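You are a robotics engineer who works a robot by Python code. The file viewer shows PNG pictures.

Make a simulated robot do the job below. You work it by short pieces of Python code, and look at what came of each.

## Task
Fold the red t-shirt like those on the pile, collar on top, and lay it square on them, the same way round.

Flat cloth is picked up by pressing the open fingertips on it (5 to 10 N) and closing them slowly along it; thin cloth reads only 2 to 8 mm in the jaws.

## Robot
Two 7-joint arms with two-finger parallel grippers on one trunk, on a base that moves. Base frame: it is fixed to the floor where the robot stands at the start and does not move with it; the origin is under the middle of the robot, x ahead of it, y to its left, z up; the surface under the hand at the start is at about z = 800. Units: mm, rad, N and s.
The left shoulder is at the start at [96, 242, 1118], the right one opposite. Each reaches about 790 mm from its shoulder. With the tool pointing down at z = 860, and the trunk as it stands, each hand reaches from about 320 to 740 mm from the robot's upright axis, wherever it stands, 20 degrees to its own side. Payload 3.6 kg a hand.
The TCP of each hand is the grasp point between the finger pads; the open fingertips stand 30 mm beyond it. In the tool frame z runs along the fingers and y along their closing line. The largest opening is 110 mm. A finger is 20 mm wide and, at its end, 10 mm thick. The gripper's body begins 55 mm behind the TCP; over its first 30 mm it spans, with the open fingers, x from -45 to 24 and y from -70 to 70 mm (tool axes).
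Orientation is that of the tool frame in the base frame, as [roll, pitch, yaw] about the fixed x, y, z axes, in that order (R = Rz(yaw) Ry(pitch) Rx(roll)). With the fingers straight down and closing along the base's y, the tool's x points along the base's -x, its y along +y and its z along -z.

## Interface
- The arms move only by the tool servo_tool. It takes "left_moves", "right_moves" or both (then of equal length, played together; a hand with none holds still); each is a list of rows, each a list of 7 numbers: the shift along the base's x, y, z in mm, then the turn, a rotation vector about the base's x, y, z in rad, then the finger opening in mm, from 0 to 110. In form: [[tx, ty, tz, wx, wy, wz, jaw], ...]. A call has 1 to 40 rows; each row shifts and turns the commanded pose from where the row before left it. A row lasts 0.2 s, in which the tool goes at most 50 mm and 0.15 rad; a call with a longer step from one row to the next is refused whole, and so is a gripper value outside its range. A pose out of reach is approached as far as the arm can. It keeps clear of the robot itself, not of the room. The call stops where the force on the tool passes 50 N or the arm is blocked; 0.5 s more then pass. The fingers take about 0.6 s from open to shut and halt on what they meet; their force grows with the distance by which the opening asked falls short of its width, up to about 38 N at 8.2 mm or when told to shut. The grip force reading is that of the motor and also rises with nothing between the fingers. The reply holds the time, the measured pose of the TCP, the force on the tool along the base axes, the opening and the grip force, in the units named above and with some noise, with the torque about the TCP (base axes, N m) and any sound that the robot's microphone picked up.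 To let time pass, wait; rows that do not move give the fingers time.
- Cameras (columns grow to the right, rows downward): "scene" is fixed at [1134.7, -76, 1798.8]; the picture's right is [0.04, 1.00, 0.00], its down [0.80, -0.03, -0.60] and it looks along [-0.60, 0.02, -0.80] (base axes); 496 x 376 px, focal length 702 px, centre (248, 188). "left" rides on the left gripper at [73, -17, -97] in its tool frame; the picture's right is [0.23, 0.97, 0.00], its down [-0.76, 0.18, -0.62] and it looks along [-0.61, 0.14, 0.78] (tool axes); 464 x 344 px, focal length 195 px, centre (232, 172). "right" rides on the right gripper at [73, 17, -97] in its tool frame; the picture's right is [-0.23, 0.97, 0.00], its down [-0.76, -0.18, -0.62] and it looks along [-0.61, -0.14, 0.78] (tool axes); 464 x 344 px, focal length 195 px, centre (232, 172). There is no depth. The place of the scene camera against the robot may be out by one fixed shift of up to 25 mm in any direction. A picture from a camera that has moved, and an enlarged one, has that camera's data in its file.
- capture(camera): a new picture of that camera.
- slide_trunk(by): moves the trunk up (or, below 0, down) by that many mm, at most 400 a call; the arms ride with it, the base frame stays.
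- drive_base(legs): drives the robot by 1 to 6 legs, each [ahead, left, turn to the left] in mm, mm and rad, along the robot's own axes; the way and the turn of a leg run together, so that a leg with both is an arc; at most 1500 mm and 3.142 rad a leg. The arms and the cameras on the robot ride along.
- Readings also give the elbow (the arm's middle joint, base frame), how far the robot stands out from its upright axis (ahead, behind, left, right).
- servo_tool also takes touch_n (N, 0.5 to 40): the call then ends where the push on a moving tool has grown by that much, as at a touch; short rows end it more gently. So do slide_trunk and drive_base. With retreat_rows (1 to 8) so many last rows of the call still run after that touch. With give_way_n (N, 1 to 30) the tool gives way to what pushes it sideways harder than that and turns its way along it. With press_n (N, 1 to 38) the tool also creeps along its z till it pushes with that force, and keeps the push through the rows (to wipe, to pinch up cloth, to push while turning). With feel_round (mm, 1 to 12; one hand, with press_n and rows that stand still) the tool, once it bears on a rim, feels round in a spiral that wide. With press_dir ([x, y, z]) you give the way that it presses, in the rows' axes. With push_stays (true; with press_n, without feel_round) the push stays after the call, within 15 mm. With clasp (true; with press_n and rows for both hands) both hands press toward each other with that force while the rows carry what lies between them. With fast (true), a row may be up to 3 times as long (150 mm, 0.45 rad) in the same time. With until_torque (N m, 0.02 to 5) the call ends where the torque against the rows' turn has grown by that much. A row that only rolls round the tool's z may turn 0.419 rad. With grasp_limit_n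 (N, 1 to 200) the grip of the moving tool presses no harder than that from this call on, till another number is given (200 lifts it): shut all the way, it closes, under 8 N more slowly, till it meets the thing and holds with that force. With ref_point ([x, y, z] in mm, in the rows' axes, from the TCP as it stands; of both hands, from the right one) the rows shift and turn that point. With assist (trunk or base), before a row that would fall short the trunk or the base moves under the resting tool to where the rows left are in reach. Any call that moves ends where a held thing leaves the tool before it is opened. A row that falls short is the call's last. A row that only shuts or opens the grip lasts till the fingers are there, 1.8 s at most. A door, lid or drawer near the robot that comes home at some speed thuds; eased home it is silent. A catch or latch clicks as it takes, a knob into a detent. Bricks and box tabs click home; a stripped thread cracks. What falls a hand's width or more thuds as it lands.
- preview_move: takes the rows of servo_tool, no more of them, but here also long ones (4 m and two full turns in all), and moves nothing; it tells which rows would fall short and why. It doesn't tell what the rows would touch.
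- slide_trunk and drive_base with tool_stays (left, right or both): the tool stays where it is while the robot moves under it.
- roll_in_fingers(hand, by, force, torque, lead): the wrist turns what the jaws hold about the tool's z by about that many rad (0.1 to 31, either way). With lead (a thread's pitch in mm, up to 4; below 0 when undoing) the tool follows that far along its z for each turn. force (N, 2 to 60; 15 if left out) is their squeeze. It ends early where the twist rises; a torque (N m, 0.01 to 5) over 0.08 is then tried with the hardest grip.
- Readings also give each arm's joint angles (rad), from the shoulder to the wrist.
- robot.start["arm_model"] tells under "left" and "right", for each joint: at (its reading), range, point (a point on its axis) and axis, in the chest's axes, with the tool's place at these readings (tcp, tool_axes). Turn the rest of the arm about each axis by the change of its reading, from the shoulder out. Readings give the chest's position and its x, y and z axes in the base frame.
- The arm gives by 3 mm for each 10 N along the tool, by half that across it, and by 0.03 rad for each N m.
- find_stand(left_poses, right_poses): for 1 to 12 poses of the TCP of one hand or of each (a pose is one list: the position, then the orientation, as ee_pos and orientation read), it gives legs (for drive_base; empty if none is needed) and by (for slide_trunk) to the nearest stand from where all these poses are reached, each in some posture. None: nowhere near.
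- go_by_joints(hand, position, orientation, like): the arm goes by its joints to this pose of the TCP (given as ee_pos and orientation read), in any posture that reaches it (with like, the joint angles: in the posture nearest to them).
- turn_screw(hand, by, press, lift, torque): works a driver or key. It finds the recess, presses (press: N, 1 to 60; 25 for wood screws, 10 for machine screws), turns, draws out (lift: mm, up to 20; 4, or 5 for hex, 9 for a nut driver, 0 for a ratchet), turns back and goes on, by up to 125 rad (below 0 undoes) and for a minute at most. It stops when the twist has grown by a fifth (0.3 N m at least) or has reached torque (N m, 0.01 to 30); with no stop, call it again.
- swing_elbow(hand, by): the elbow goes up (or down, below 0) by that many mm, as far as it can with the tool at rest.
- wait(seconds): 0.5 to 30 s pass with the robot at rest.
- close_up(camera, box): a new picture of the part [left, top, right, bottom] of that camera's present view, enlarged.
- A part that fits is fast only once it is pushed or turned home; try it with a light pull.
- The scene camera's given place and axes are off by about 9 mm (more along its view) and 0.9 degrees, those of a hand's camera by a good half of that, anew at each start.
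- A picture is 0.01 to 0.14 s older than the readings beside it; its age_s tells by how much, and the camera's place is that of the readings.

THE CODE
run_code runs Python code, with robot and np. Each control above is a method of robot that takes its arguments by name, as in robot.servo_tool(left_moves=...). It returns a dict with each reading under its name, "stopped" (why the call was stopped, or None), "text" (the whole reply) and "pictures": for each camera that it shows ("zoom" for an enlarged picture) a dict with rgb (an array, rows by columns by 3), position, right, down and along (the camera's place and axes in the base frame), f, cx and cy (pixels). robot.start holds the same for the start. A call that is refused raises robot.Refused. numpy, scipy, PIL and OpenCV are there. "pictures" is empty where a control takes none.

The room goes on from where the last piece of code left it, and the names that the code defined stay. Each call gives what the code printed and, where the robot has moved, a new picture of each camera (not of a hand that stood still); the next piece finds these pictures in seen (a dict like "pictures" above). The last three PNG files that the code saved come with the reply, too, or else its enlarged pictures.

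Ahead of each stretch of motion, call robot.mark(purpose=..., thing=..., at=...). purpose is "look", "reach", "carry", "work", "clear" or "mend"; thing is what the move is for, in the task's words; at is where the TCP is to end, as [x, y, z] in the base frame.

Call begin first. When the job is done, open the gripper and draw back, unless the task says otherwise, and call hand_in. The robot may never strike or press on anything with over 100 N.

Request:
begin()

```text
The code runs in /workdir/runs/start0.
t: 0.0
left_ee_pos: [391.7, 135.5, 1113.3]
left_orientation: [-3.141, 0.004, 3.136]
left_wrist_force: [0.0, 0.0, 0.0]
left_wrist_torque: [0.0, 0.0, 0.0]
left_opening: 109.9
left_finger_force: 0.0
left_joint angles: [2.466, 0.661, -1.712, 2.042, 2.8, -1.936, 1.97]
left_elbow: [302.9, 411.0, 1281.9]
right_ee_pos: [448.2, -226.7, 1075.5]
right_orientation: [-3.134, -0.005, -3.141]
right_wrist_force: [0.0, 0.0, 0.0]
right_wrist_torque: [0.0, 0.0, 0.0]
right_opening: 109.9
right_finger_force: 0.0
right_joint angles: [2.232, 0.885, -1.635, 1.962, -1.944, 2.149, -2.791]
right_elbow: [295.0, -465.0, 1212.0]
trunk travel left (down, up): [-236.0, 528.0]
robot x, y, heading: [-0.1, 0.9, 0.004]
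stands out: [500.0, 280.0, 470.0, 530.0]
chest position: [76.6, 0.1, 1122.4]
chest axes: [[0.9773, 0.0, -0.2118], [0.0, 1.0, 0.0], [0.2118, 0.0, 0.9773]]
at 0 s; pictures: scene, right, left
```

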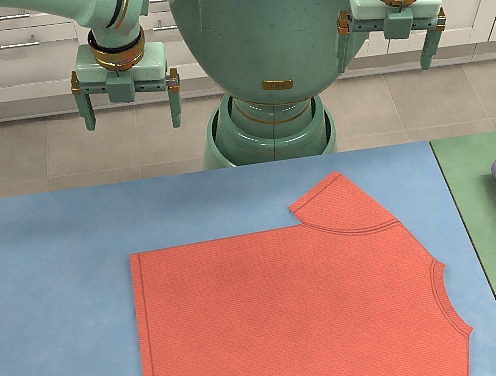

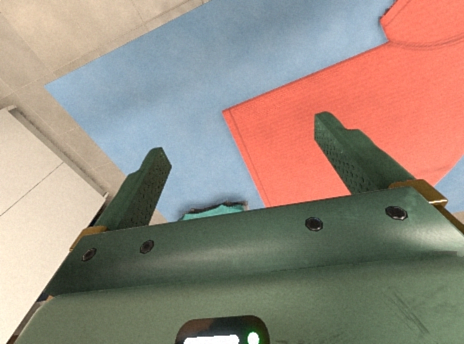

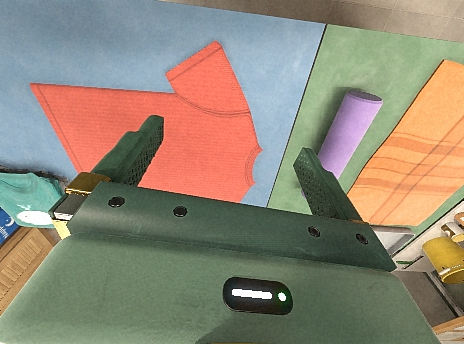

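```python
import numpy as np, cv2, os
from PIL import Image
print(robot.start.keys())
for k,p in robot.start['pictures'].items():
    print(k,{a:(np.round(b,3).tolist() if a!='rgb' else b.shape) for a,b in p.items() if not isinstance(b,str)})
print(robot.start['arm_model'])
P0=robot.start['pictures']
for k in ['scene','left','right']:
    Image.fromarray(P0[k]['rgb']).resize((P0[k]['rgb'].shape[1]*3,P0[k]['rgb'].shape[0]*3),Image.LANCZOS).save(f'{k}0.png')
```

```text
dict_keys(['stopped', 'text', 't', 'left_ee_pos', 'left_orientation', 'left_wrist_force', 'left_wrist_torque', 'left_opening', 'left_finger_force', 'left_joint angles', 'left_elbow', 'right_ee_pos', 'right_orientation', 'right_wrist_force', 'right_wrist_torque', 'right_opening', 'right_finger_force', 'right_joint angles', 'right_elbow', 'trunk travel left (down, up)', 'robot x, y, heading', 'stands out', 'chest position', 'chest axes', 'pictures', 'arm_model'])
scene {'position': [1134.7, -76.0, 1798.8], 'right': [0.04, 0.999, 0.0], 'down': [0.799, -0.032, -0.6], 'along': [-0.6, 0.024, -0.8], 'f': 701.6, 'cx': 248.0, 'cy': 188.0, 'age_s': 0.031, 'rgb': (376, 496, 3)}
right {'position': [375.3, -209.0, 1172.7], 'right': [0.228, 0.974, -0.007], 'down': [0.764, -0.175, 0.621], 'along': [0.603, -0.147, -0.784], 'f': 194.8, 'cx': 232.0, 'cy': 172.0, 'age_s': 0.018, 'rgb': (344, 464, 3)}
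left {'position': [318.2, 118.0, 1210.2], 'right': [-0.222, 0.975, -0.0], 'down': [0.76, 0.174, 0.626], 'along': [0.611, 0.139, -0.78], 'f': 194.8, 'cx': 232.0, 'cy': 172.0, 'age_s': 0.02, 'rgb': (344, 464, 3)}
{'left': {'at': [2.46685, 0.66183, -1.71234, 2.04221, 2.79898, -1.93522, 1.97013], 'range': [[-1.15192, 2.96706], [-0.40143, 2.56563], [-2.56563, 2.56563], [0.03491, 2.51327], [-2.86234, 2.86234], [-2.86234, 2.86234], [-3.00197, 3.00197]], 'point': [[19.3, 173.7, 0.2], [19.3, 241.8, 0.2], [65.4, 299.3, 57.8], [187.2, 410.8, 203.7], [226.1, 326.5, 230.9], [267.9, 135.6, 243.6], [279.8, 135.6, 189.9]], 'axis': [[0.0, -1.0, 0.0], [-0.7813, 0.0, 0.6242], [-0.4924, -0.6146, -0.6163], [0.7193, 0.1113, -0.6857], [-0.213, 0.9749, -0.0652], [-0.8856, 0.3407, 0.3158], [-0.2164, 0.0005, 0.9763]], 'slides': [False, False, False, False, False, False, False], 'tcp': [309.0, 135.5, 58.1], 'tool_axes': [[-0.9763, 0.0047, -0.2164], [0.0047, 1.0, 0.0005], [0.2164, -0.0005, -0.9763]]}, 'right': {'at': [2.2321, 0.88453, -1.63555, 1.9614, -1.94377, 2.14815, -2.78991], 'range': [[-1.15192, 2.96706], [-0.40143, 2.56563], [-2.56563, 2.56563], [0.03491, 2.51327], [-2.86234, 2.86234], [-2.86234, 2.86234], [-3.00197, 3.00197]], 'point': [[19.3, -173.6, 0.2], [19.3, -241.7, 0.2], [66.1, -314.1, 36.6], [194.2, -464.6, 134.0], [252.6, -397.4, 171.6], [332.8, -225.2, 219.3], [344.3, -225.6, 165.5]], 'axis': [[0.0, -1.0, 0.0], [0.6146, 0.0, -0.7889], [0.4998, -0.7736, 0.3894], [-0.5738, 0.0411, 0.818], [0.4097, 0.8792, 0.2432], [-0.186, 0.8096, -0.5568], [0.2078, -0.0072, -0.9781]], 'slides': [False, False, False, False, False, False, False], 'tcp': [372.3, -226.6, 33.4], 'tool_axes': [[-0.9782, 0.0007, -0.2078], [0.0022, 1.0, -0.0069], [0.2078, -0.0072, -0.9781]]}}
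at 0 s; pictures: scene0.png, left0.png, right0.png
```

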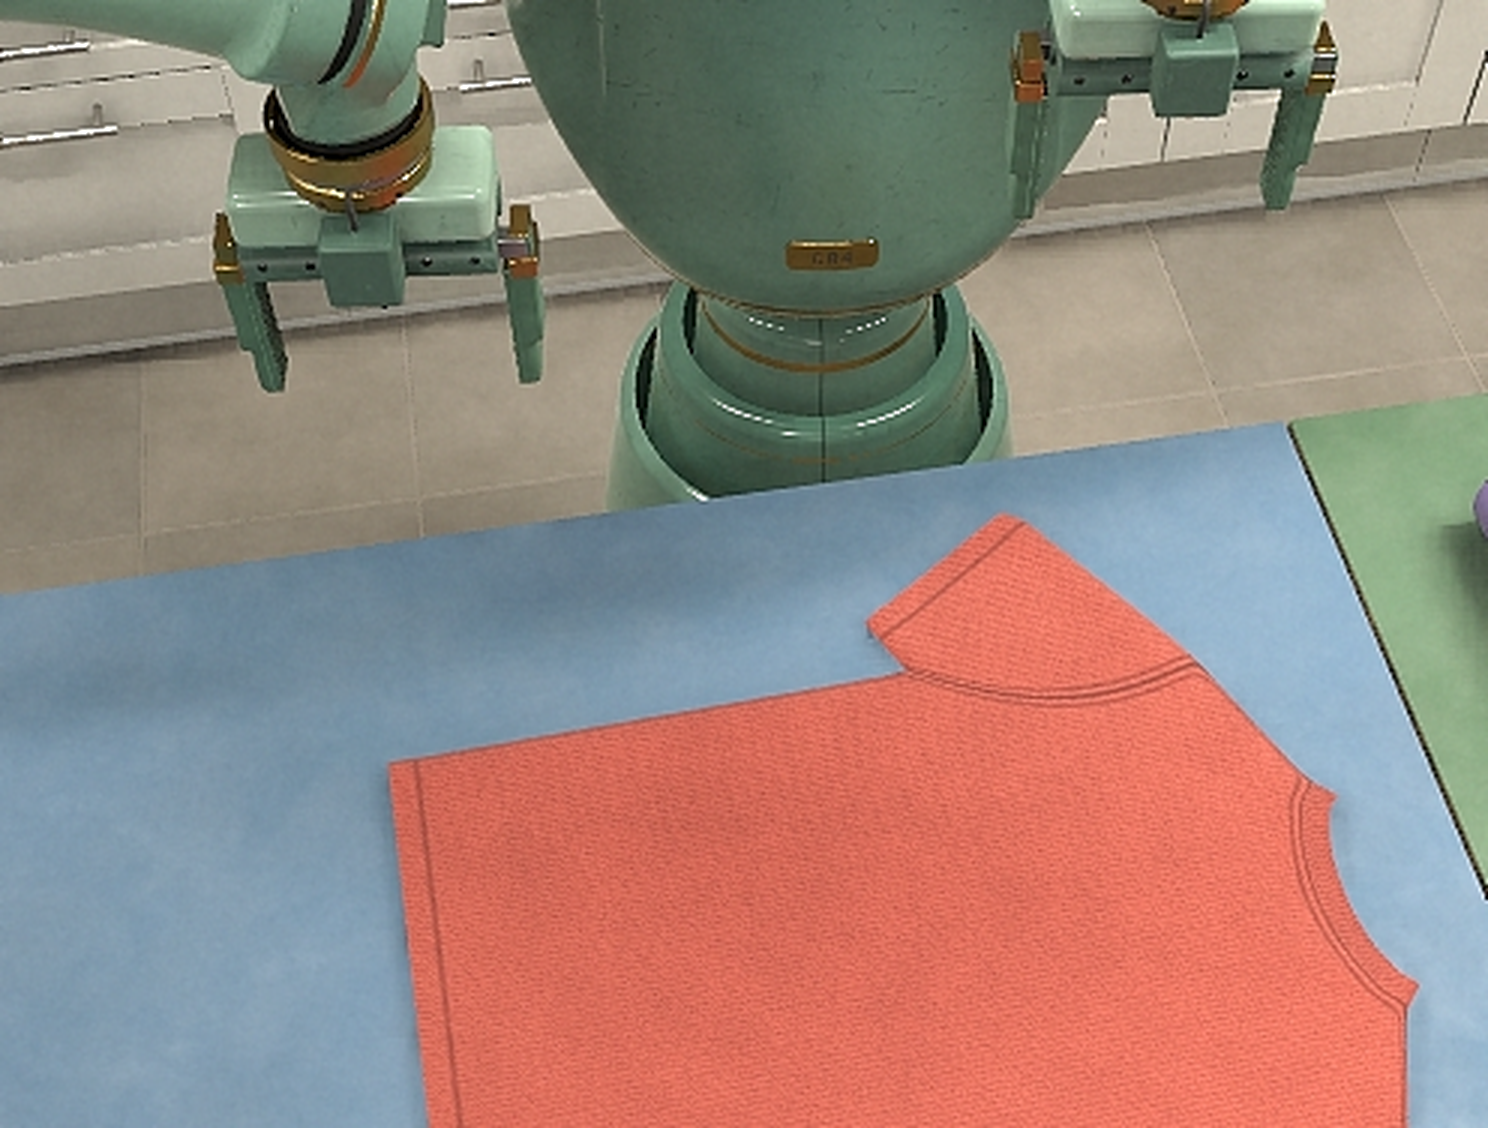

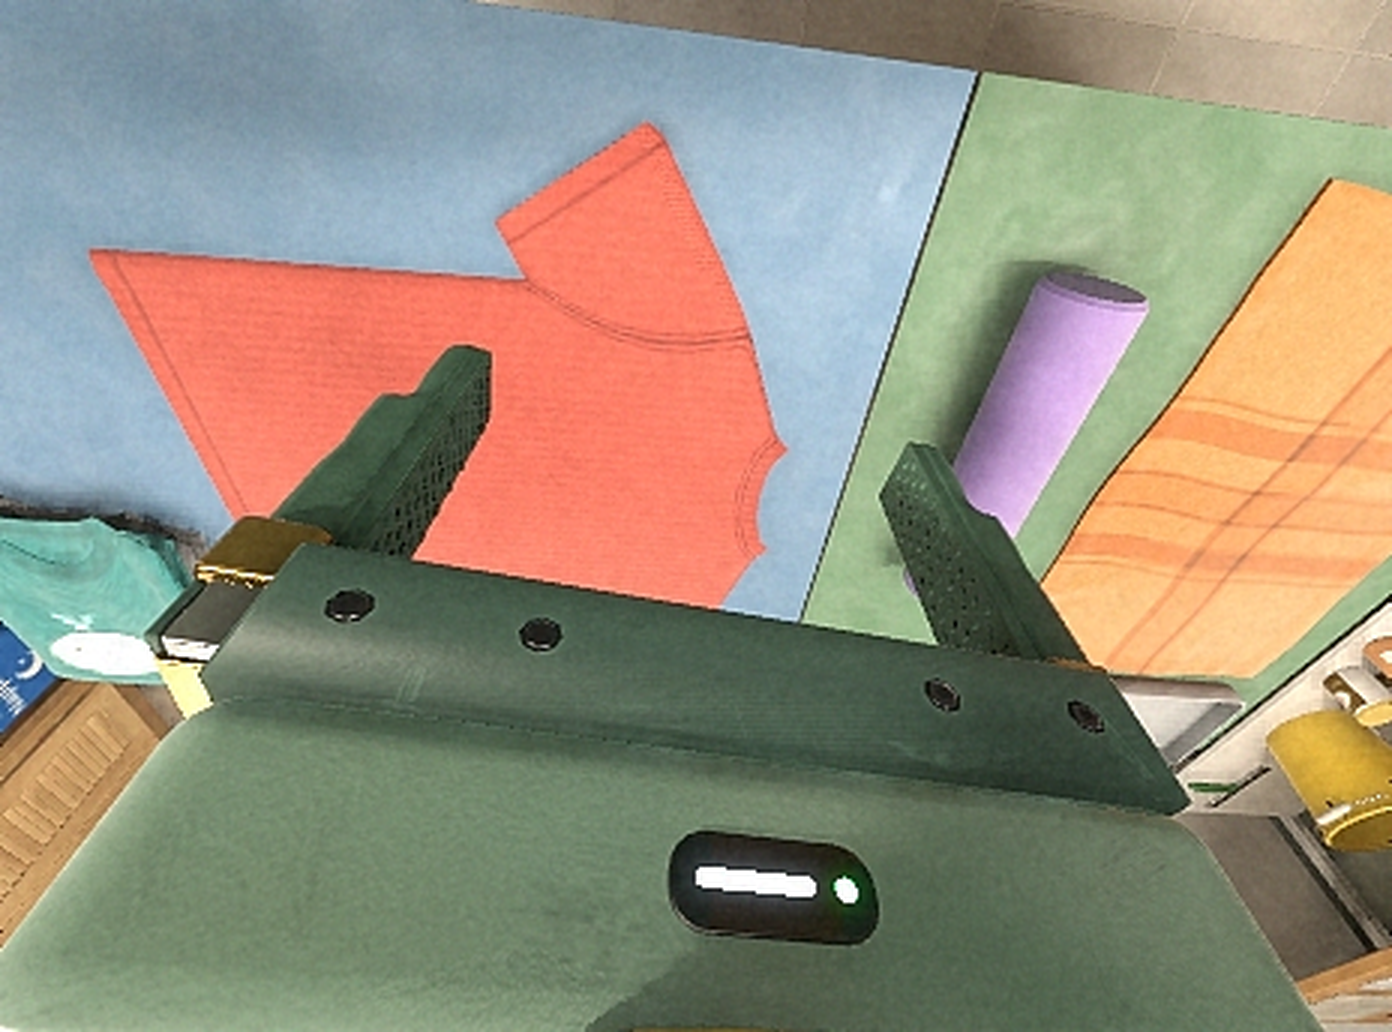

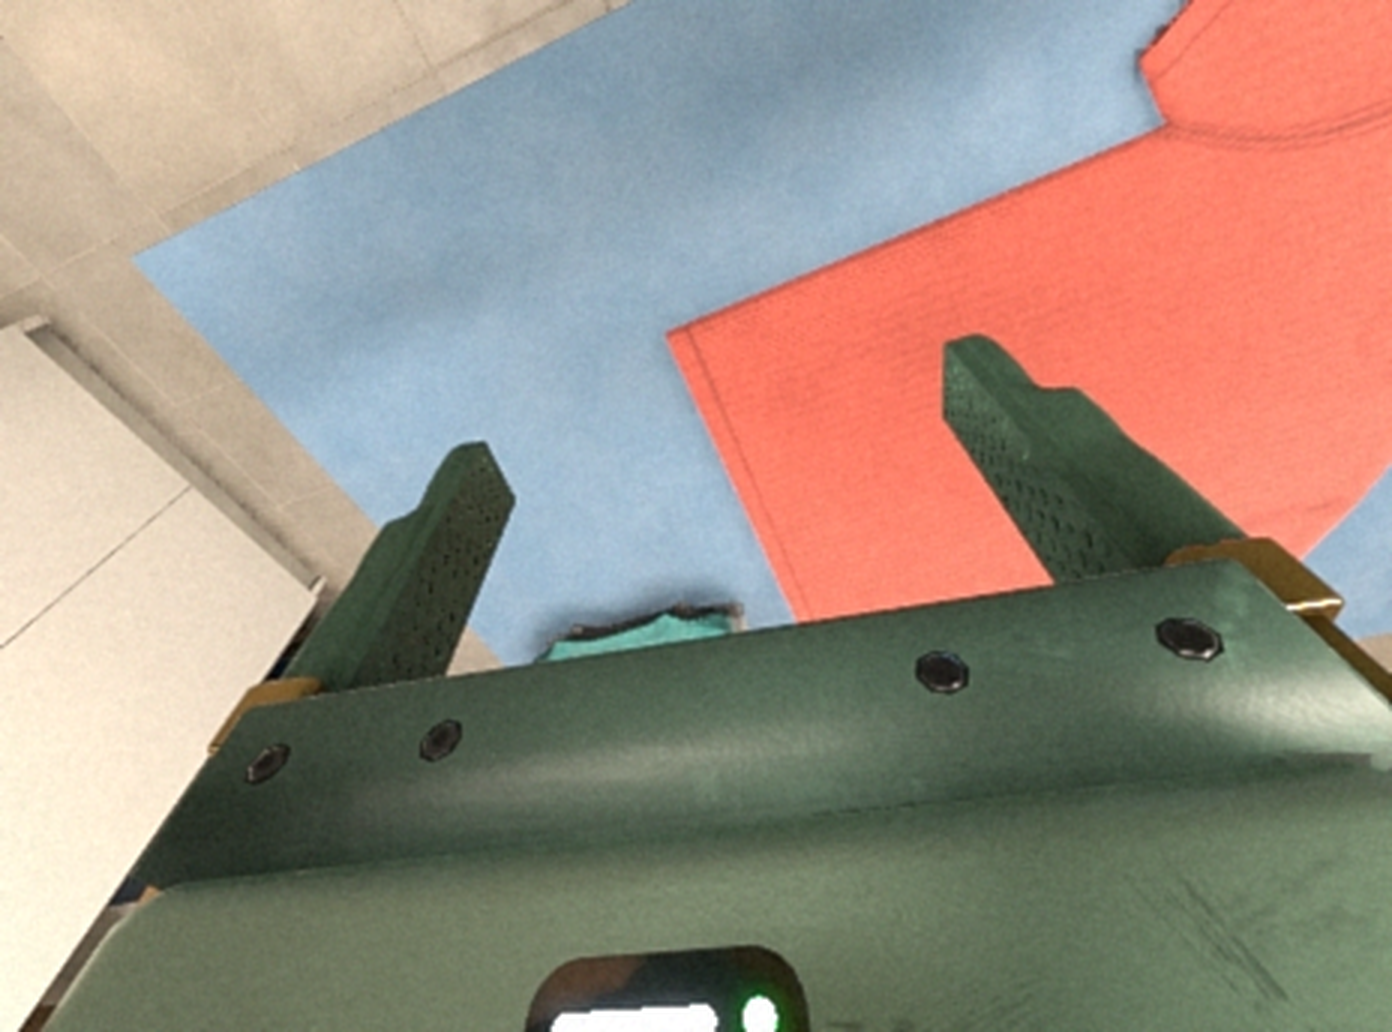

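```python
from scipy.spatial.transform import Rotation as Rot
def ray(p,u,v):
    d=np.array(p['along'])+np.array(p['right'])*(u-p['cx'])/p['f']+np.array(p['down'])*(v-p['cy'])/p['f']
    return np.array(p['position'],float),d
def onz(p,u,v,z=800):
    o,d=ray(p,u,v); return o+d*(z-o[2])/d[2]
def proj(p,X):
    X=np.asarray(X,float)-np.array(p['position'])
    w=X@np.array(p['along'])
    return np.stack([p['cx']+p['f']*(X@np.array(p['right']))/w,p['cy']+p['f']*(X@np.array(p['down']))/w],-1),w
def ortho(p,z=800,xr=(200,1200),yr=(-750,550),s=1.0,grid=100,name=None):
    # top view: x up, y to the left
    xs=np.arange(xr[1],xr[0],-1/s); ys=np.arange(yr[1],yr[0],-1/s)
    Y,X=np.meshgrid(ys,xs)
    uv,w=proj(p,np.stack([X,Y,np.full_like(X,z)],-1))
    uv[w<=0]=-10
    im=cv2.remap(np.ascontiguousarray(p['rgb']),uv[...,0].astype(np.float32),uv[...,1].astype(np.float32),cv2.INTER_CUBIC)
    if grid:
        ov=im.copy()
        for x in range(int(np.ceil(xr[0]/grid)*grid),int(xr[1]),grid):
            r=int((xr[1]-x)*s); cv2.line(ov,(0,r),(im.shape[1],r),(255,255,255),1)
        for y in range(int(np.ceil(yr[0]/grid)*grid),int(yr[1]),grid):
            c=int((yr[1]-y)*s); cv2.line(ov,(c,0),(c,im.shape[0]),(255,255,255),1)
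        im=cv2.addWeighted(im,0.65,ov,0.35,0)
        for x in range(int(np.ceil(xr[0]/grid)*grid),int(xr[1]),grid):
            r=int((xr[1]-x)*s); cv2.putText(im,str(x),(2,r-2),0,0.45,(255,255,0),1)
        for y in range(int(np.ceil(yr[0]/grid)*grid),int(yr[1]),grid):
            c=int((yr[1]-y)*s); cv2.putText(im,str(y),(c+2,12),0,0.45,(255,255,0),1)
    if name: Image.fromarray(im).save(name)
    return im
for k in ['scene','left','right']:
    ortho(P0[k],name=f'o_{k}.png')
```

```text
at 0 s; pictures: o_scene.png, o_left.png, o_right.png
```

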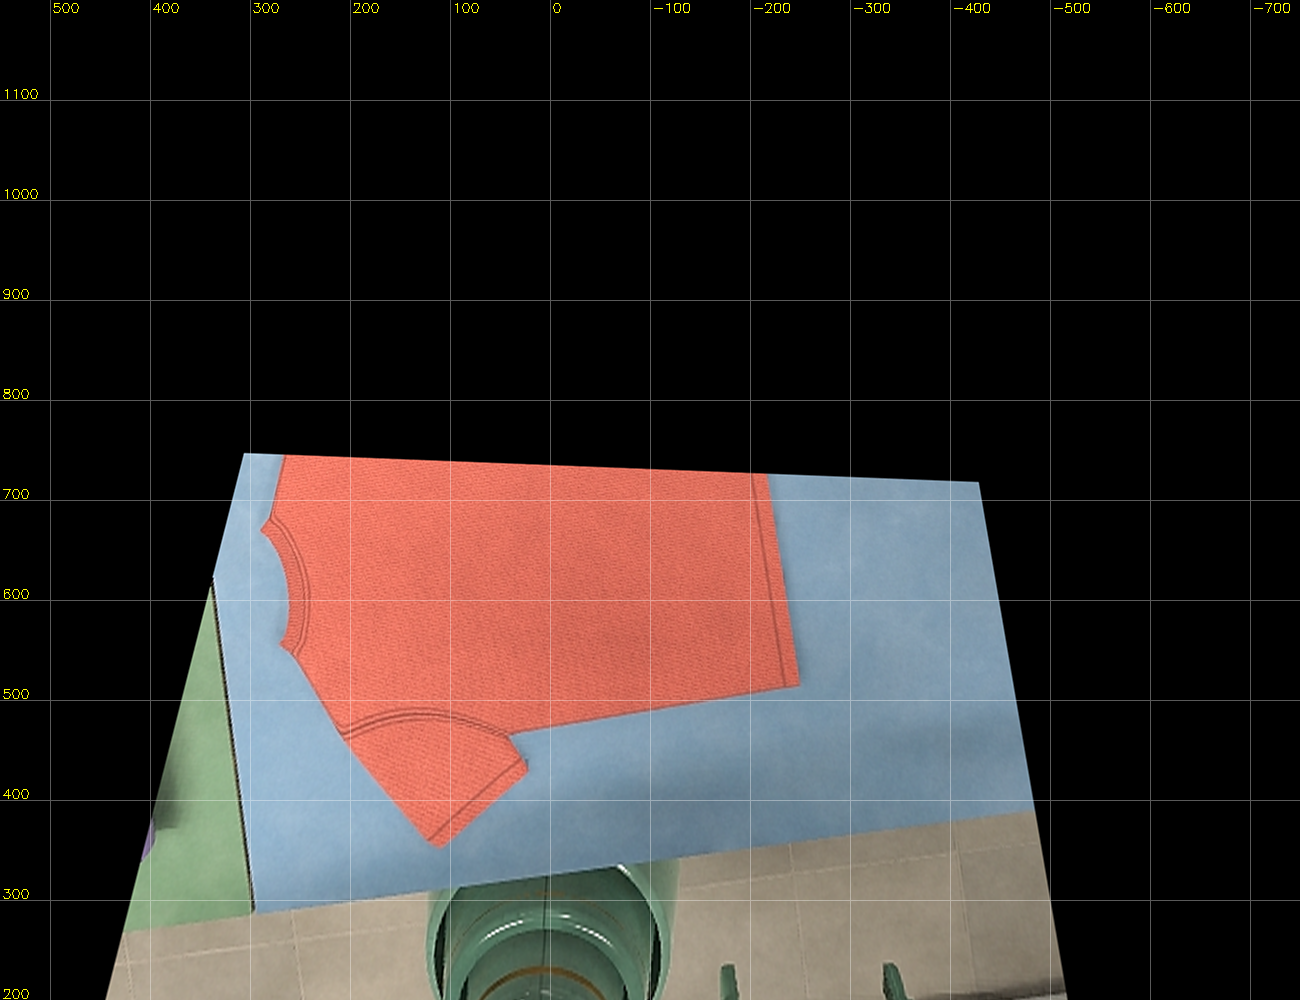

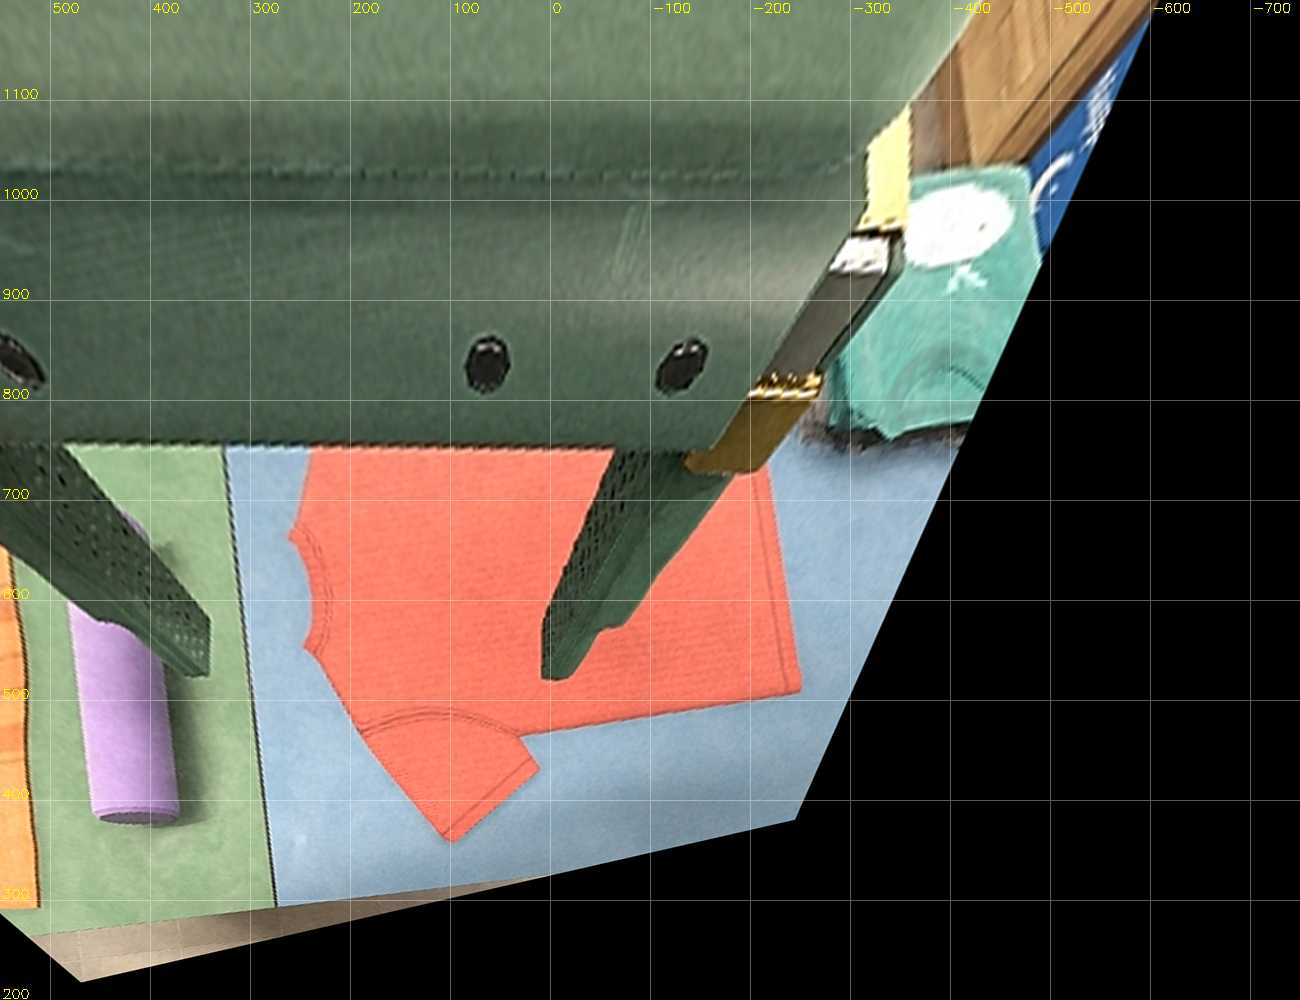

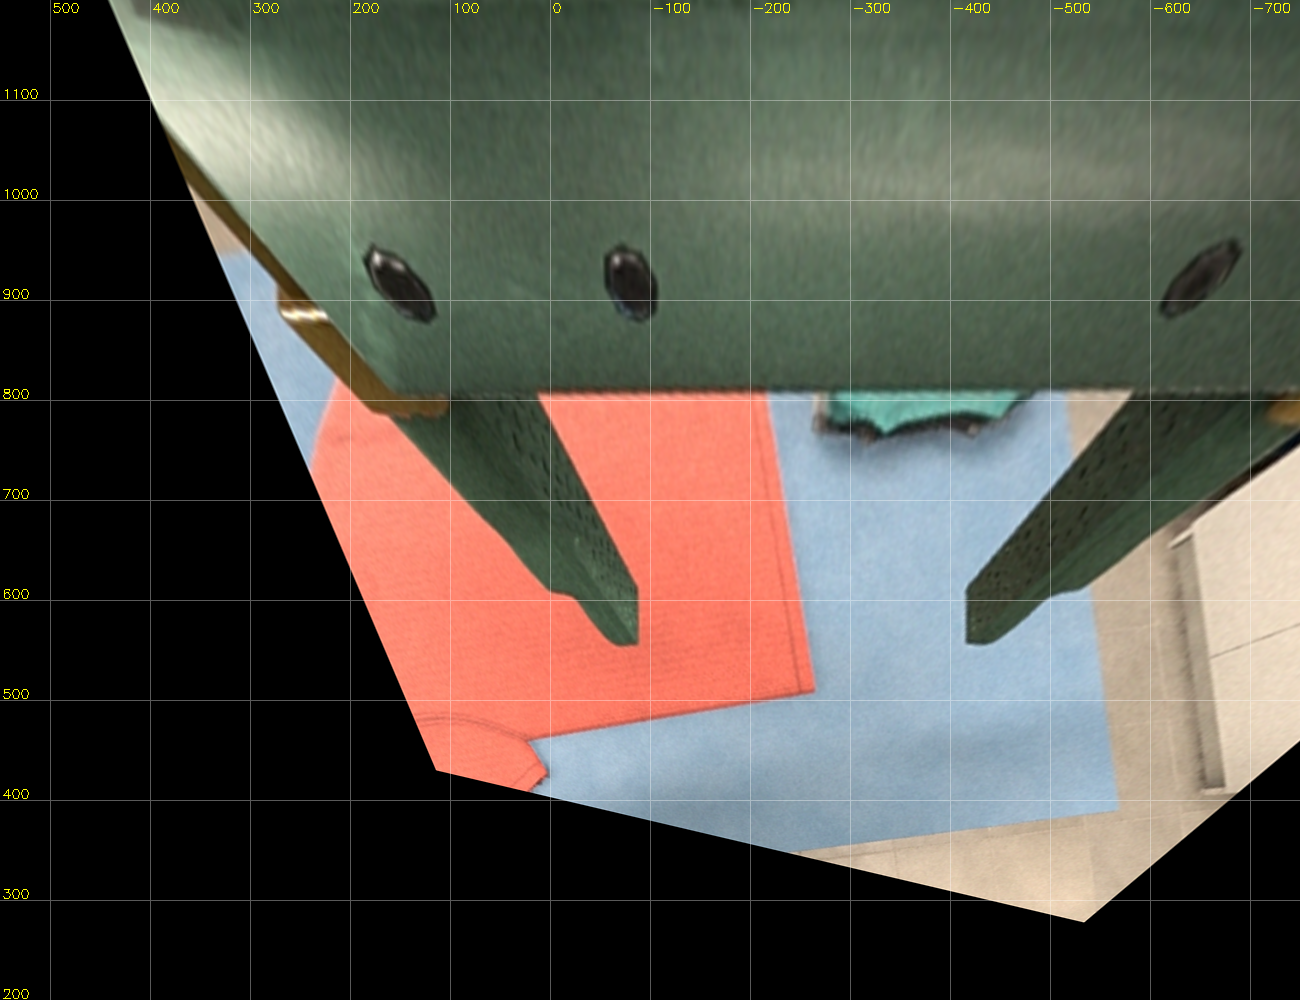

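```python
z1=robot.close_up(camera='left',box=[0,150,100,250])
z2=robot.close_up(camera='right',box=[160,170,270,250])
print(z1['text'])
print({a:(np.round(b,3).tolist() if a!='rgb' else b.shape) for a,b in z1['pictures']['zoom'].items() if not isinstance(b,str)})
```

```text
3.44 times; it has an f, cx and cy of its own
{'position': [318.2, 118.0, 1210.2], 'right': [-0.222, 0.975, -0.0], 'down': [0.76, 0.174, 0.626], 'along': [0.611, 0.139, -0.78], 'f': 670.2, 'cx': 798.1, 'cy': 75.7, 'age_s': 0.02, 'rgb': (344, 464, 3)}
at 0 s; pictures: 002_zoom.png, 003_zoom.png
```

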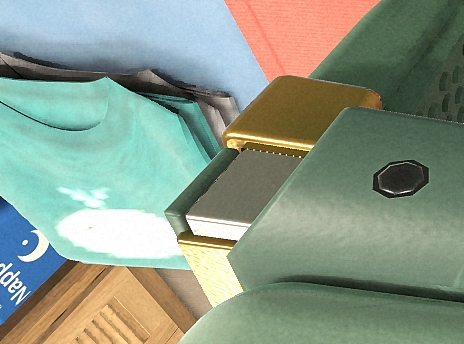

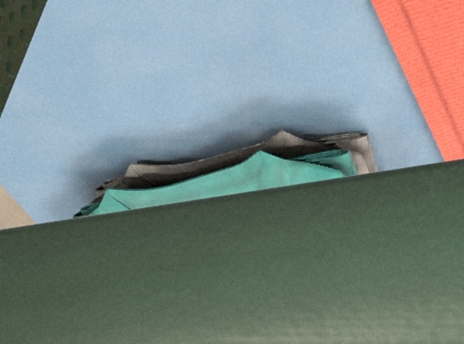

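```python
def zoomsave(cam,box,name,scale=2):
    z=robot.close_up(camera=cam,box=box)['pictures']['zoom']
    im=Image.fromarray(z['rgb']); im.resize((int(im.width*scale),int(im.height*scale)),Image.LANCZOS).save(name)
    return z
za=zoomsave('scene',[275,160,385,243],'a.png')
zb=zoomsave('scene',[386,250,496,340],'b.png')
zc=zoomsave('right',[350,0,430,60],'c.png')
```

```text
at 0 s; pictures: a.png, b.png, c.png
```

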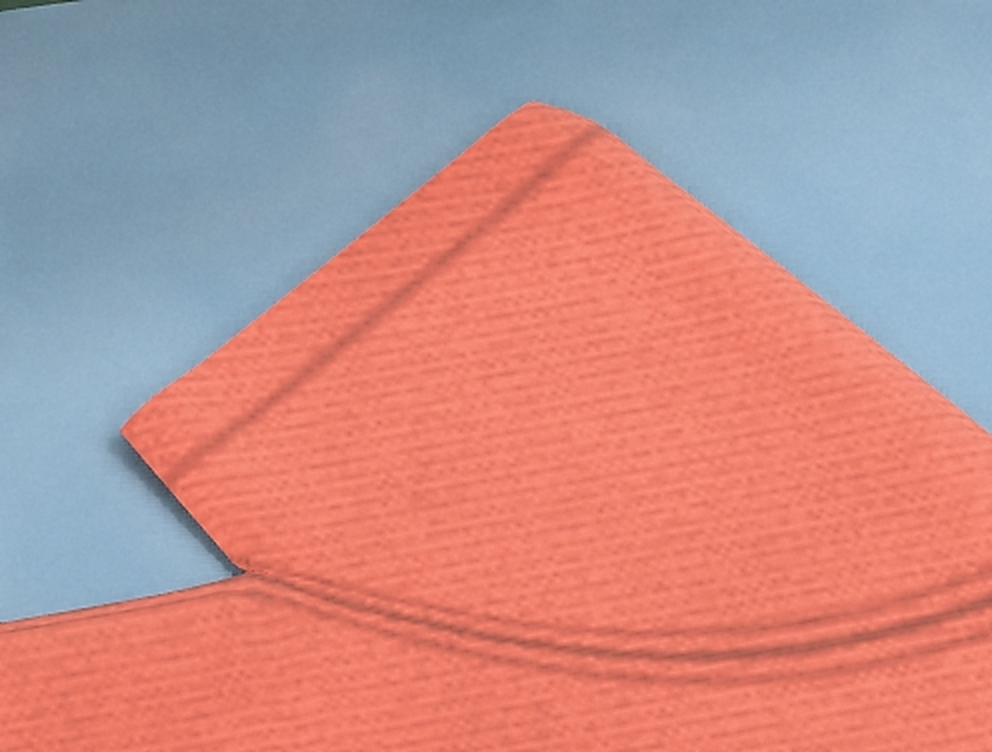

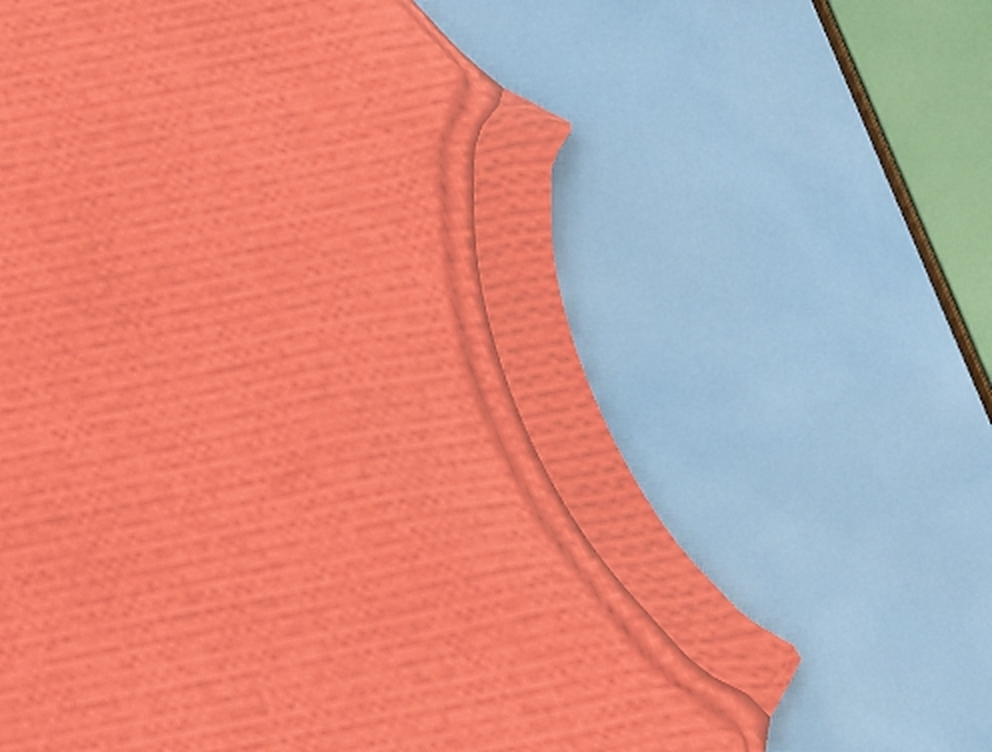

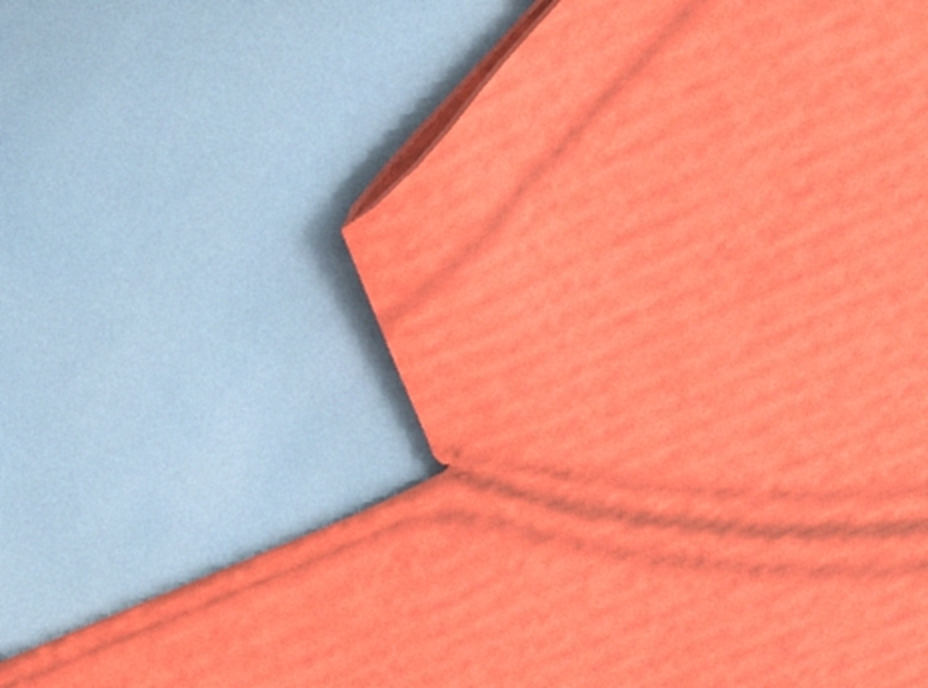

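```python
def ori(yaw=0.0,pitch=0.0):
    # tool down, closing along base y when yaw=0; pitch>0 tilts the fingers forward (+x before yaw)
    R0=np.array([[-1,0,0],[0,1,0],[0,0,-1.]])
    return Rot.from_rotvec([0,0,yaw])*Rot.from_rotvec([0,-pitch,0])*Rot.from_matrix(R0)
def pose(p,R): return list(map(float,p))+list(map(float,R.as_euler('xyz')))
for nm,L,Rr in [('far',[pose([850,200,830],ori())],[pose([850,-180,830],ori())]),
                ('near',[pose([420,120,830],ori())],[pose([530,-230,830],ori())]),
                ('both',[pose([850,200,830],ori()),pose([450,150,830],ori())],[pose([850,-180,830],ori()),pose([530,-230,830],ori())]),
                ('pile',[pose([900,-280,860],ori())],[pose([900,-480,860],ori())])]:
    r=robot.find_stand(left_poses=L,right_poses=Rr); print(nm,r['text'] if isinstance(r,dict) else r)
r=robot.preview_move(left_moves=[[200,0,40,0,-0.35,0,110]],right_moves=[[170,-100,60,0,-0.35,0,110]]); print(r['text'])
r=robot.preview_move(left_moves=[[400,60,-283,0,0,0,110]],right_moves=[[400,40,-245,0,0,0,110]]); print(r['text'])
```

```text
far legs: None
by: None
near legs: []
by: 0.0
both legs: None
by: None
pile legs: [[600.0, -825.0, 0.0], [0.0, 0.0, 0.524]]
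by: -200.0
right hand would fall short: row 1 (row 1: joint 7 at its end (1 is at the shoulder); short by 61.0 mm and 0.105 rad; another posture of the arm reaches the last pose; with assist the robot looks for a place from which the rows are in reach)
left hand would fall short: row 1 (row 1: the arm is stretched; short by 118.0 mm and 0.0 rad; no clear posture reaches the last pose from here; it does with the base 100.0 mm ahead and 0.0 to the left and the trunk moved by -150.0; with assist the robot looks for a place from which the rows are in reach)
right hand would fall short: row 1 (row 1: joint 7 at its end (1 is at the shoulder); short by 265.0 mm and 0.0 rad; no clear posture reaches the last pose from here; it does with the base 200.0 mm ahead and 0.0 to the left and the trunk moved by -150.0; with assist the robot looks for a place from which the rows are in reach)
at 0 s; pictures: scene
```

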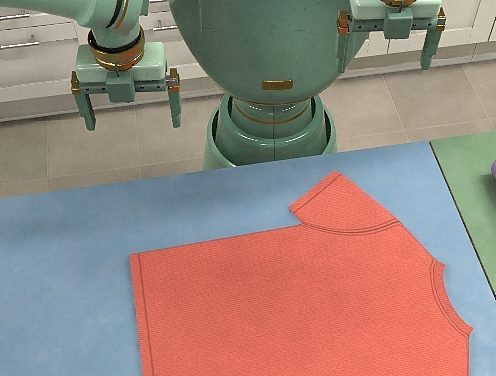

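```python
import time
def fs(L,Rr):
    kw={}
    if L: kw['left_poses']=L
    if Rr: kw['right_poses']=Rr
    r=robot.find_stand(**kw); return r['text'].replace('\n',' ')
t=time.time()
for x in [750,800,850,900]:
    for pt in [0,0.3,0.6]:
        print(x,pt,'L',fs([pose([x,200,830],ori(0,pt))],None),'| R',fs(None,[pose([x,-180,830],ori(0,pt))]))
print(time.time()-t)
```

```text
750 0 L legs: [[75.0, 0.0, 0.0], [0.0, 0.0, -0.262]] by: -100.0 | R legs: [[75.0, 0.0, 0.0], [0.0, 0.0, 0.262]] by: -100.0
750 0.3 L legs: [[75.0, 0.0, 0.0]] by: -100.0 | R legs: [[75.0, 0.0, 0.0]] by: -100.0
750 0.6 L legs: [] by: -200.0 | R legs: [] by: -200.0
800 0 L legs: [[150.0, 0.0, 0.0], [0.0, 0.0, -0.524]] by: 0.0 | R legs: [[150.0, 0.0, 0.0], [0.0, 0.0, 0.524]] by: 0.0
800 0.3 L legs: [[75.0, 0.0, 0.0], [0.0, 0.0, -0.262]] by: -100.0 | R legs: [[75.0, 0.0, 0.0], [0.0, 0.0, 0.262]] by: -100.0
800 0.6 L legs: [[75.0, 0.0, 0.0]] by: -100.0 | R legs: [[75.0, 0.0, 0.0]] by: -100.0
850 0 L legs: [[225.0, -75.0, 0.0], [0.0, 0.0, -0.524]] by: 0.0 | R legs: [[225.0, -150.0, 0.0], [0.0, 0.0, 0.524]] by: 0.0
850 0.3 L legs: [[75.0, 0.0, 0.0], [0.0, 0.0, -0.524]] by: -100.0 | R legs: [[75.0, 0.0, 0.0], [0.0, 0.0, 0.524]] by: -100.0
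850 0.6 L legs: [[75.0, 0.0, 0.0], [0.0, 0.0, -0.262]] by: -100.0 | R legs: [[75.0, 0.0, 0.0], [0.0, 0.0, 0.262]] by: -100.0
900 0 L legs: [[225.0, -75.0, 0.0], [0.0, 0.0, -0.524]] by: 0.0 | R legs: [[225.0, -150.0, 0.0], [0.0, 0.0, 0.524]] by: 0.0
900 0.3 L legs: [[225.0, -75.0, 0.0], [0.0, 0.0, -0.524]] by: 0.0 | R legs: [[225.0, -150.0, 0.0], [0.0, 0.0, 0.524]] by: 0.0
900 0.6 L legs: [[75.0, 0.0, 0.0], [0.0, 0.0, -0.524]] by: -100.0 | R legs: [[75.0, 0.0, 0.0], [0.0, 0.0, 0.524]] by: -100.0
5.72387957572937
at 0 s; pictures: scene
```

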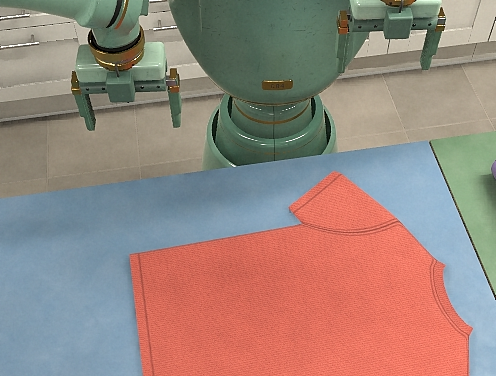

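```python
from scipy.optimize import least_squares
AM=robot.start['arm_model']
S=dict(robot.start)
def upd(r):
    for k,v in r.items():
        if k not in('pictures',): S[k]=v
    return r
def chestT(s=None):
    s=s or S
    return np.array(s['chest position'],float),np.array(s['chest axes'],float).T
def fk(h,q,ch=None,full=False):
    m=AM[h]; R=np.eye(3); t=np.zeros(3); pts=[]
    for i in range(7):
        a=np.array(m['axis'][i]);a=a/np.linalg.norm(a); p=np.array(m['point'][i])
        pts.append(R@p+t)
        Ri=Rot.from_rotvec(a*(q[i]-m['at'][i])).as_matrix()
        t=R@(p-Ri@p)+t; R=R@Ri
    P=R@np.array(m['tcp'])+t; Rt=R@np.array(m['tool_axes']).T
    c,C=ch or chestT()
    if full: return c+C@P,C@Rt,np.array(pts)@C.T+c
    return c+C@P,C@Rt
def ik(h,p,R,q0,ch=None,w=0.02,margin=0.05):
    rg=np.array(AM[h]['range']); lo,hi=rg[:,0]+margin,rg[:,1]-margin
    q0=np.clip(q0,lo+1e-4,hi-1e-4); Rm=R.as_matrix()
    def f(q):
        P,Rt=fk(h,q,ch)
        return np.r_[(P-p)/10,Rot.from_matrix(Rt@Rm.T).as_rotvec()*30,w*(q-q0)]
    s=least_squares(f,q0,bounds=(lo,hi),max_nfev=60)
    e=f(s.x); return s.x,np.linalg.norm(e[:3])*10,np.linalg.norm(e[3:6])/30
def cur(h): return np.array(S[h+'_ee_pos'],float),Rot.from_euler('xyz',S[h+'_orientation'])
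for h in('left','right'):
    P,Rt=fk(h,S[h+'_joint angles']); print(P,np.round(Rt,2))
def seg(p0,R0,p1,R1,n,j0,j1,ease=True):
    out=[]; rv=(R1*R0.inv()).as_rotvec()
    for i in range(1,n+1):
        s=i/n
        if ease: s=0.5*s+0.5*(1-np.cos(np.pi*s))/2
        out.append((p0+(np.array(p1)-p0)*s,Rot.from_rotvec(rv*s)*R0,j0+(j1-j0)*s))
    return out
def rows(p0,R0,way):
    out=[]
    for p,R,j in way:
        out.append([float(x) for x in np.r_[np.array(p)-p0,(R*R0.inv()).as_rotvec(),j]]); p0=np.array(p,float);R0=R
    return out
def show(r,keys=('ee_pos','wrist_force','opening','finger_force','joint angles')):
    print('t',r.get('t'),'stopped:',r.get('stopped'))
    for h in('left','right'):
        print(' ',h,*[f'{k}={r.get(h+"_"+k)}' for k in keys])
TH=0.165
pl,Rl=cur('left'); pr,Rr=cur('right')
wl=seg(pl,Rl,[560,240,1100],ori(-np.pi/2+TH),14,110,50)
wr=seg(pr,Rr,[660,-230,1100],ori(-np.pi/2+TH+0.45),14,110,110)
print(robot.preview_move(left_moves=rows(pl,Rl,wl),right_moves=rows(pr,Rr,wr))['text'])
def campose(h,p,R):
    Rm=R.as_matrix(); sg=-1 if h=='left' else 1
    p0=P0[h]; pp,RR=np.array(robot.start[h+'_ee_pos']),Rot.from_euler('xyz',robot.start[h+'_orientation']).as_matrix()
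    T=Rm@RR.T
    return dict(position=np.array(p)+T@(np.array(p0['position'])-pp),right=T@p0['right'],down=T@p0['down'],along=T@p0['along'],f=p0['f'],cx=p0['cx'],cy=p0['cy'])
pile=np.array([[750,-260,840],[720,-480,840],[960,-480,840],[990,-260,840]])
for yaw in [-1.4,-0.95,-0.6]:
    print(yaw,np.round(proj(campose('right',[660,-230,1100],ori(yaw)),pile)[0]).tolist())
far=np.array([[920,200,800],[850,130,800],[810,90,800],[860,-190,800],[360,100,800]])
print(np.round(proj(campose('left',wl[-1][0],wl[-1][1]),far)[0]).tolist())
```

```text
[ 390.71460168  135.43192296 1113.54566584] [[-1.    0.01  0.  ]
 [ 0.01  1.    0.  ]
 [-0.    0.   -1.  ]]
[ 447.31293282 -226.58913718 1076.25282074] [[-1.   -0.   -0.  ]
 [-0.    1.   -0.01]
 [ 0.   -0.01 -1.  ]]
every row is in reach
-1.4 [[284.0, 90.0], [262.0, 184.0], [362.0, 179.0], [426.0, 81.0]]
-0.95 [[270.0, 111.0], [216.0, 186.0], [298.0, 210.0], [368.0, 152.0]]
-0.6 [[256.0, 121.0], [180.0, 177.0], [250.0, 220.0], [323.0, 183.0]]
[[364.0, 150.0], [322.0, 163.0], [299.0, 170.0], [264.0, 233.0], [113.0, 98.0]]
at 0 s; pictures: scene
```

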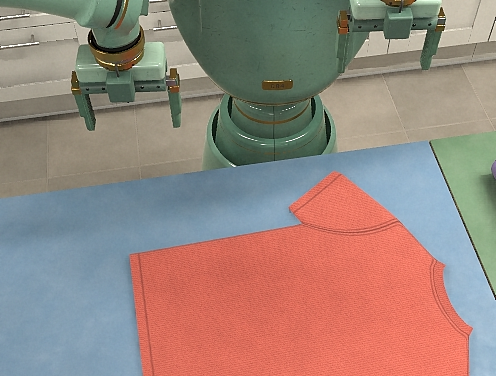

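```python
for p,yaw,pt in [([660,-260,1080],-0.6,0.3),([680,-260,1080],-0.75,0.3),([680,-280,1100],-0.6,0.25),([700,-250,1080],-0.9,0.3)]:
    R=ori(yaw,pt)
    w=seg(pr,Rr,p,R,14,110,110)
    print(p,yaw,pt,np.round(proj(campose('right',p,R),pile)[0]).tolist(),robot.preview_move(right_moves=rows(pr,Rr,w))['text'])
```

```text
[660, -260, 1080] -0.6 0.3 [[263.0, 68.0], [175.0, 136.0], [250.0, 174.0], [328.0, 136.0]] every row is in reach
[680, -260, 1080] -0.75 0.3 [[259.0, 53.0], [183.0, 137.0], [264.0, 168.0], [345.0, 119.0]] every row is in reach
[680, -280, 1100] -0.6 0.25 [[263.0, 52.0], [175.0, 127.0], [251.0, 170.0], [331.0, 129.0]] every row is in reach
[700, -250, 1080] -0.9 0.3 [[248.0, 47.0], [188.0, 140.0], [275.0, 163.0], [355.0, 102.0]] every row is in reach
at 0 s; pictures: scene
```

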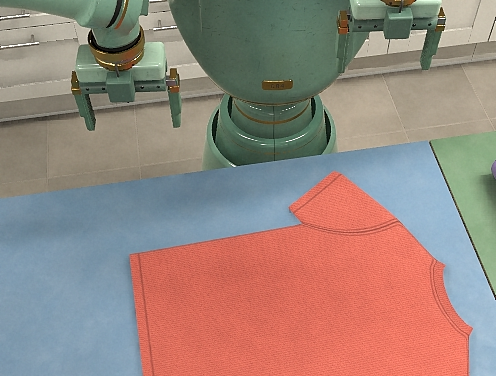

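```python
wl=seg(pl,Rl,[540,230,1100],ori(-np.pi/2+TH),14,110,50)
wr=seg(pr,Rr,[670,-260,1110],ori(-0.62,0.18),14,110,110)
print(np.round(proj(campose('right',wr[-1][0],wr[-1][1]),pile)[0]).tolist())
pv=robot.preview_move(left_moves=rows(pl,Rl,wl),right_moves=rows(pr,Rr,wr))['text'];print(pv)
if 'every row' in pv:
    robot.mark(purpose='look',thing='the pile and the far half of the red t-shirt',at=[670,-260,1110])
    r=upd(robot.servo_tool(left_moves=rows(pl,Rl,wl),right_moves=rows(pr,Rr,wr))); print(r['text'])
```

```text
[[260.0, 75.0], [180.0, 142.0], [253.0, 182.0], [327.0, 142.0]]
every row is in reach
t: 4.2
left_ee_pos: [539.3, 229.6, 1100.8]
left_orientation: [3.141, 0.003, 1.74]
left_wrist_force: [-0.1, 0.2, 0.0]
left_wrist_torque: [-0.04, -0.01, -0.01]
left_opening: 49.0
left_finger_force: 0.2
left_joint angles: [2.065, 0.696, -1.435, 1.52, 2.707, -2.423, 0.396]
left_elbow: [342.0, 420.0, 1194.2]
right_ee_pos: [669.3, -259.9, 1110.6]
right_orientation: [3.138, 0.18, 2.524]
right_wrist_force: [0.2, -0.1, -0.4]
right_wrist_torque: [0.02, 0.01, 0.01]
right_opening: 109.9
right_finger_force: 0.0
right_joint angles: [2.185, 0.382, -1.792, 0.82, -2.108, 2.072, -2.82]
right_elbow: [374.0, -331.9, 1230.9]
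left joints allow a turn about the tool's z of: [3.665, -3.316]
right joints allow a turn about the tool's z of: [6.109, -0.175]
trunk travel left (down, up): [-236.0, 528.0]
robot x, y, heading: [-0.1, 0.9, 0.004]
stands out: [720.0, 280.0, 490.0, 400.0]
chest position: [76.5, -0.0, 1122.9]
chest axes: [[0.9774, 0.0, -0.2113], [0.0, 1.0, 0.0001], [0.2113, -0.0001, 0.9774]]
at 4 s; pictures: scene, right, left
```

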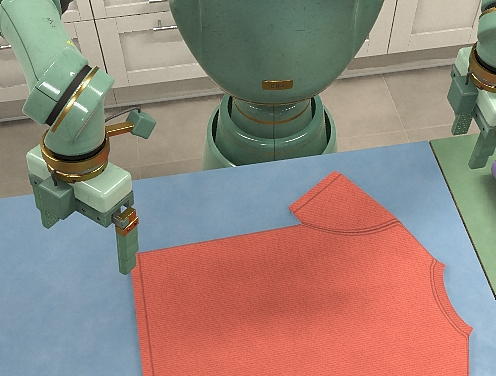

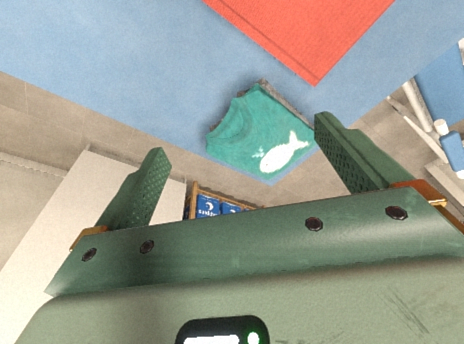

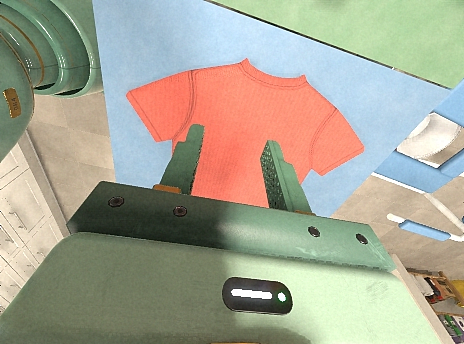

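```python
P1=dict(seen)
zp=zoomsave('right',[190,70,340,195],'a.png',2.5)
ortho(zp,z=830,xr=(680,1080),yr=(-580,-150),s=2.5,grid=50,name='b.png')
ortho(P1['left'],xr=(250,1050),yr=(-300,450),s=1.4,name='c.png');
```

```text
at 4 s; pictures: a.png, b.png, c.png
```

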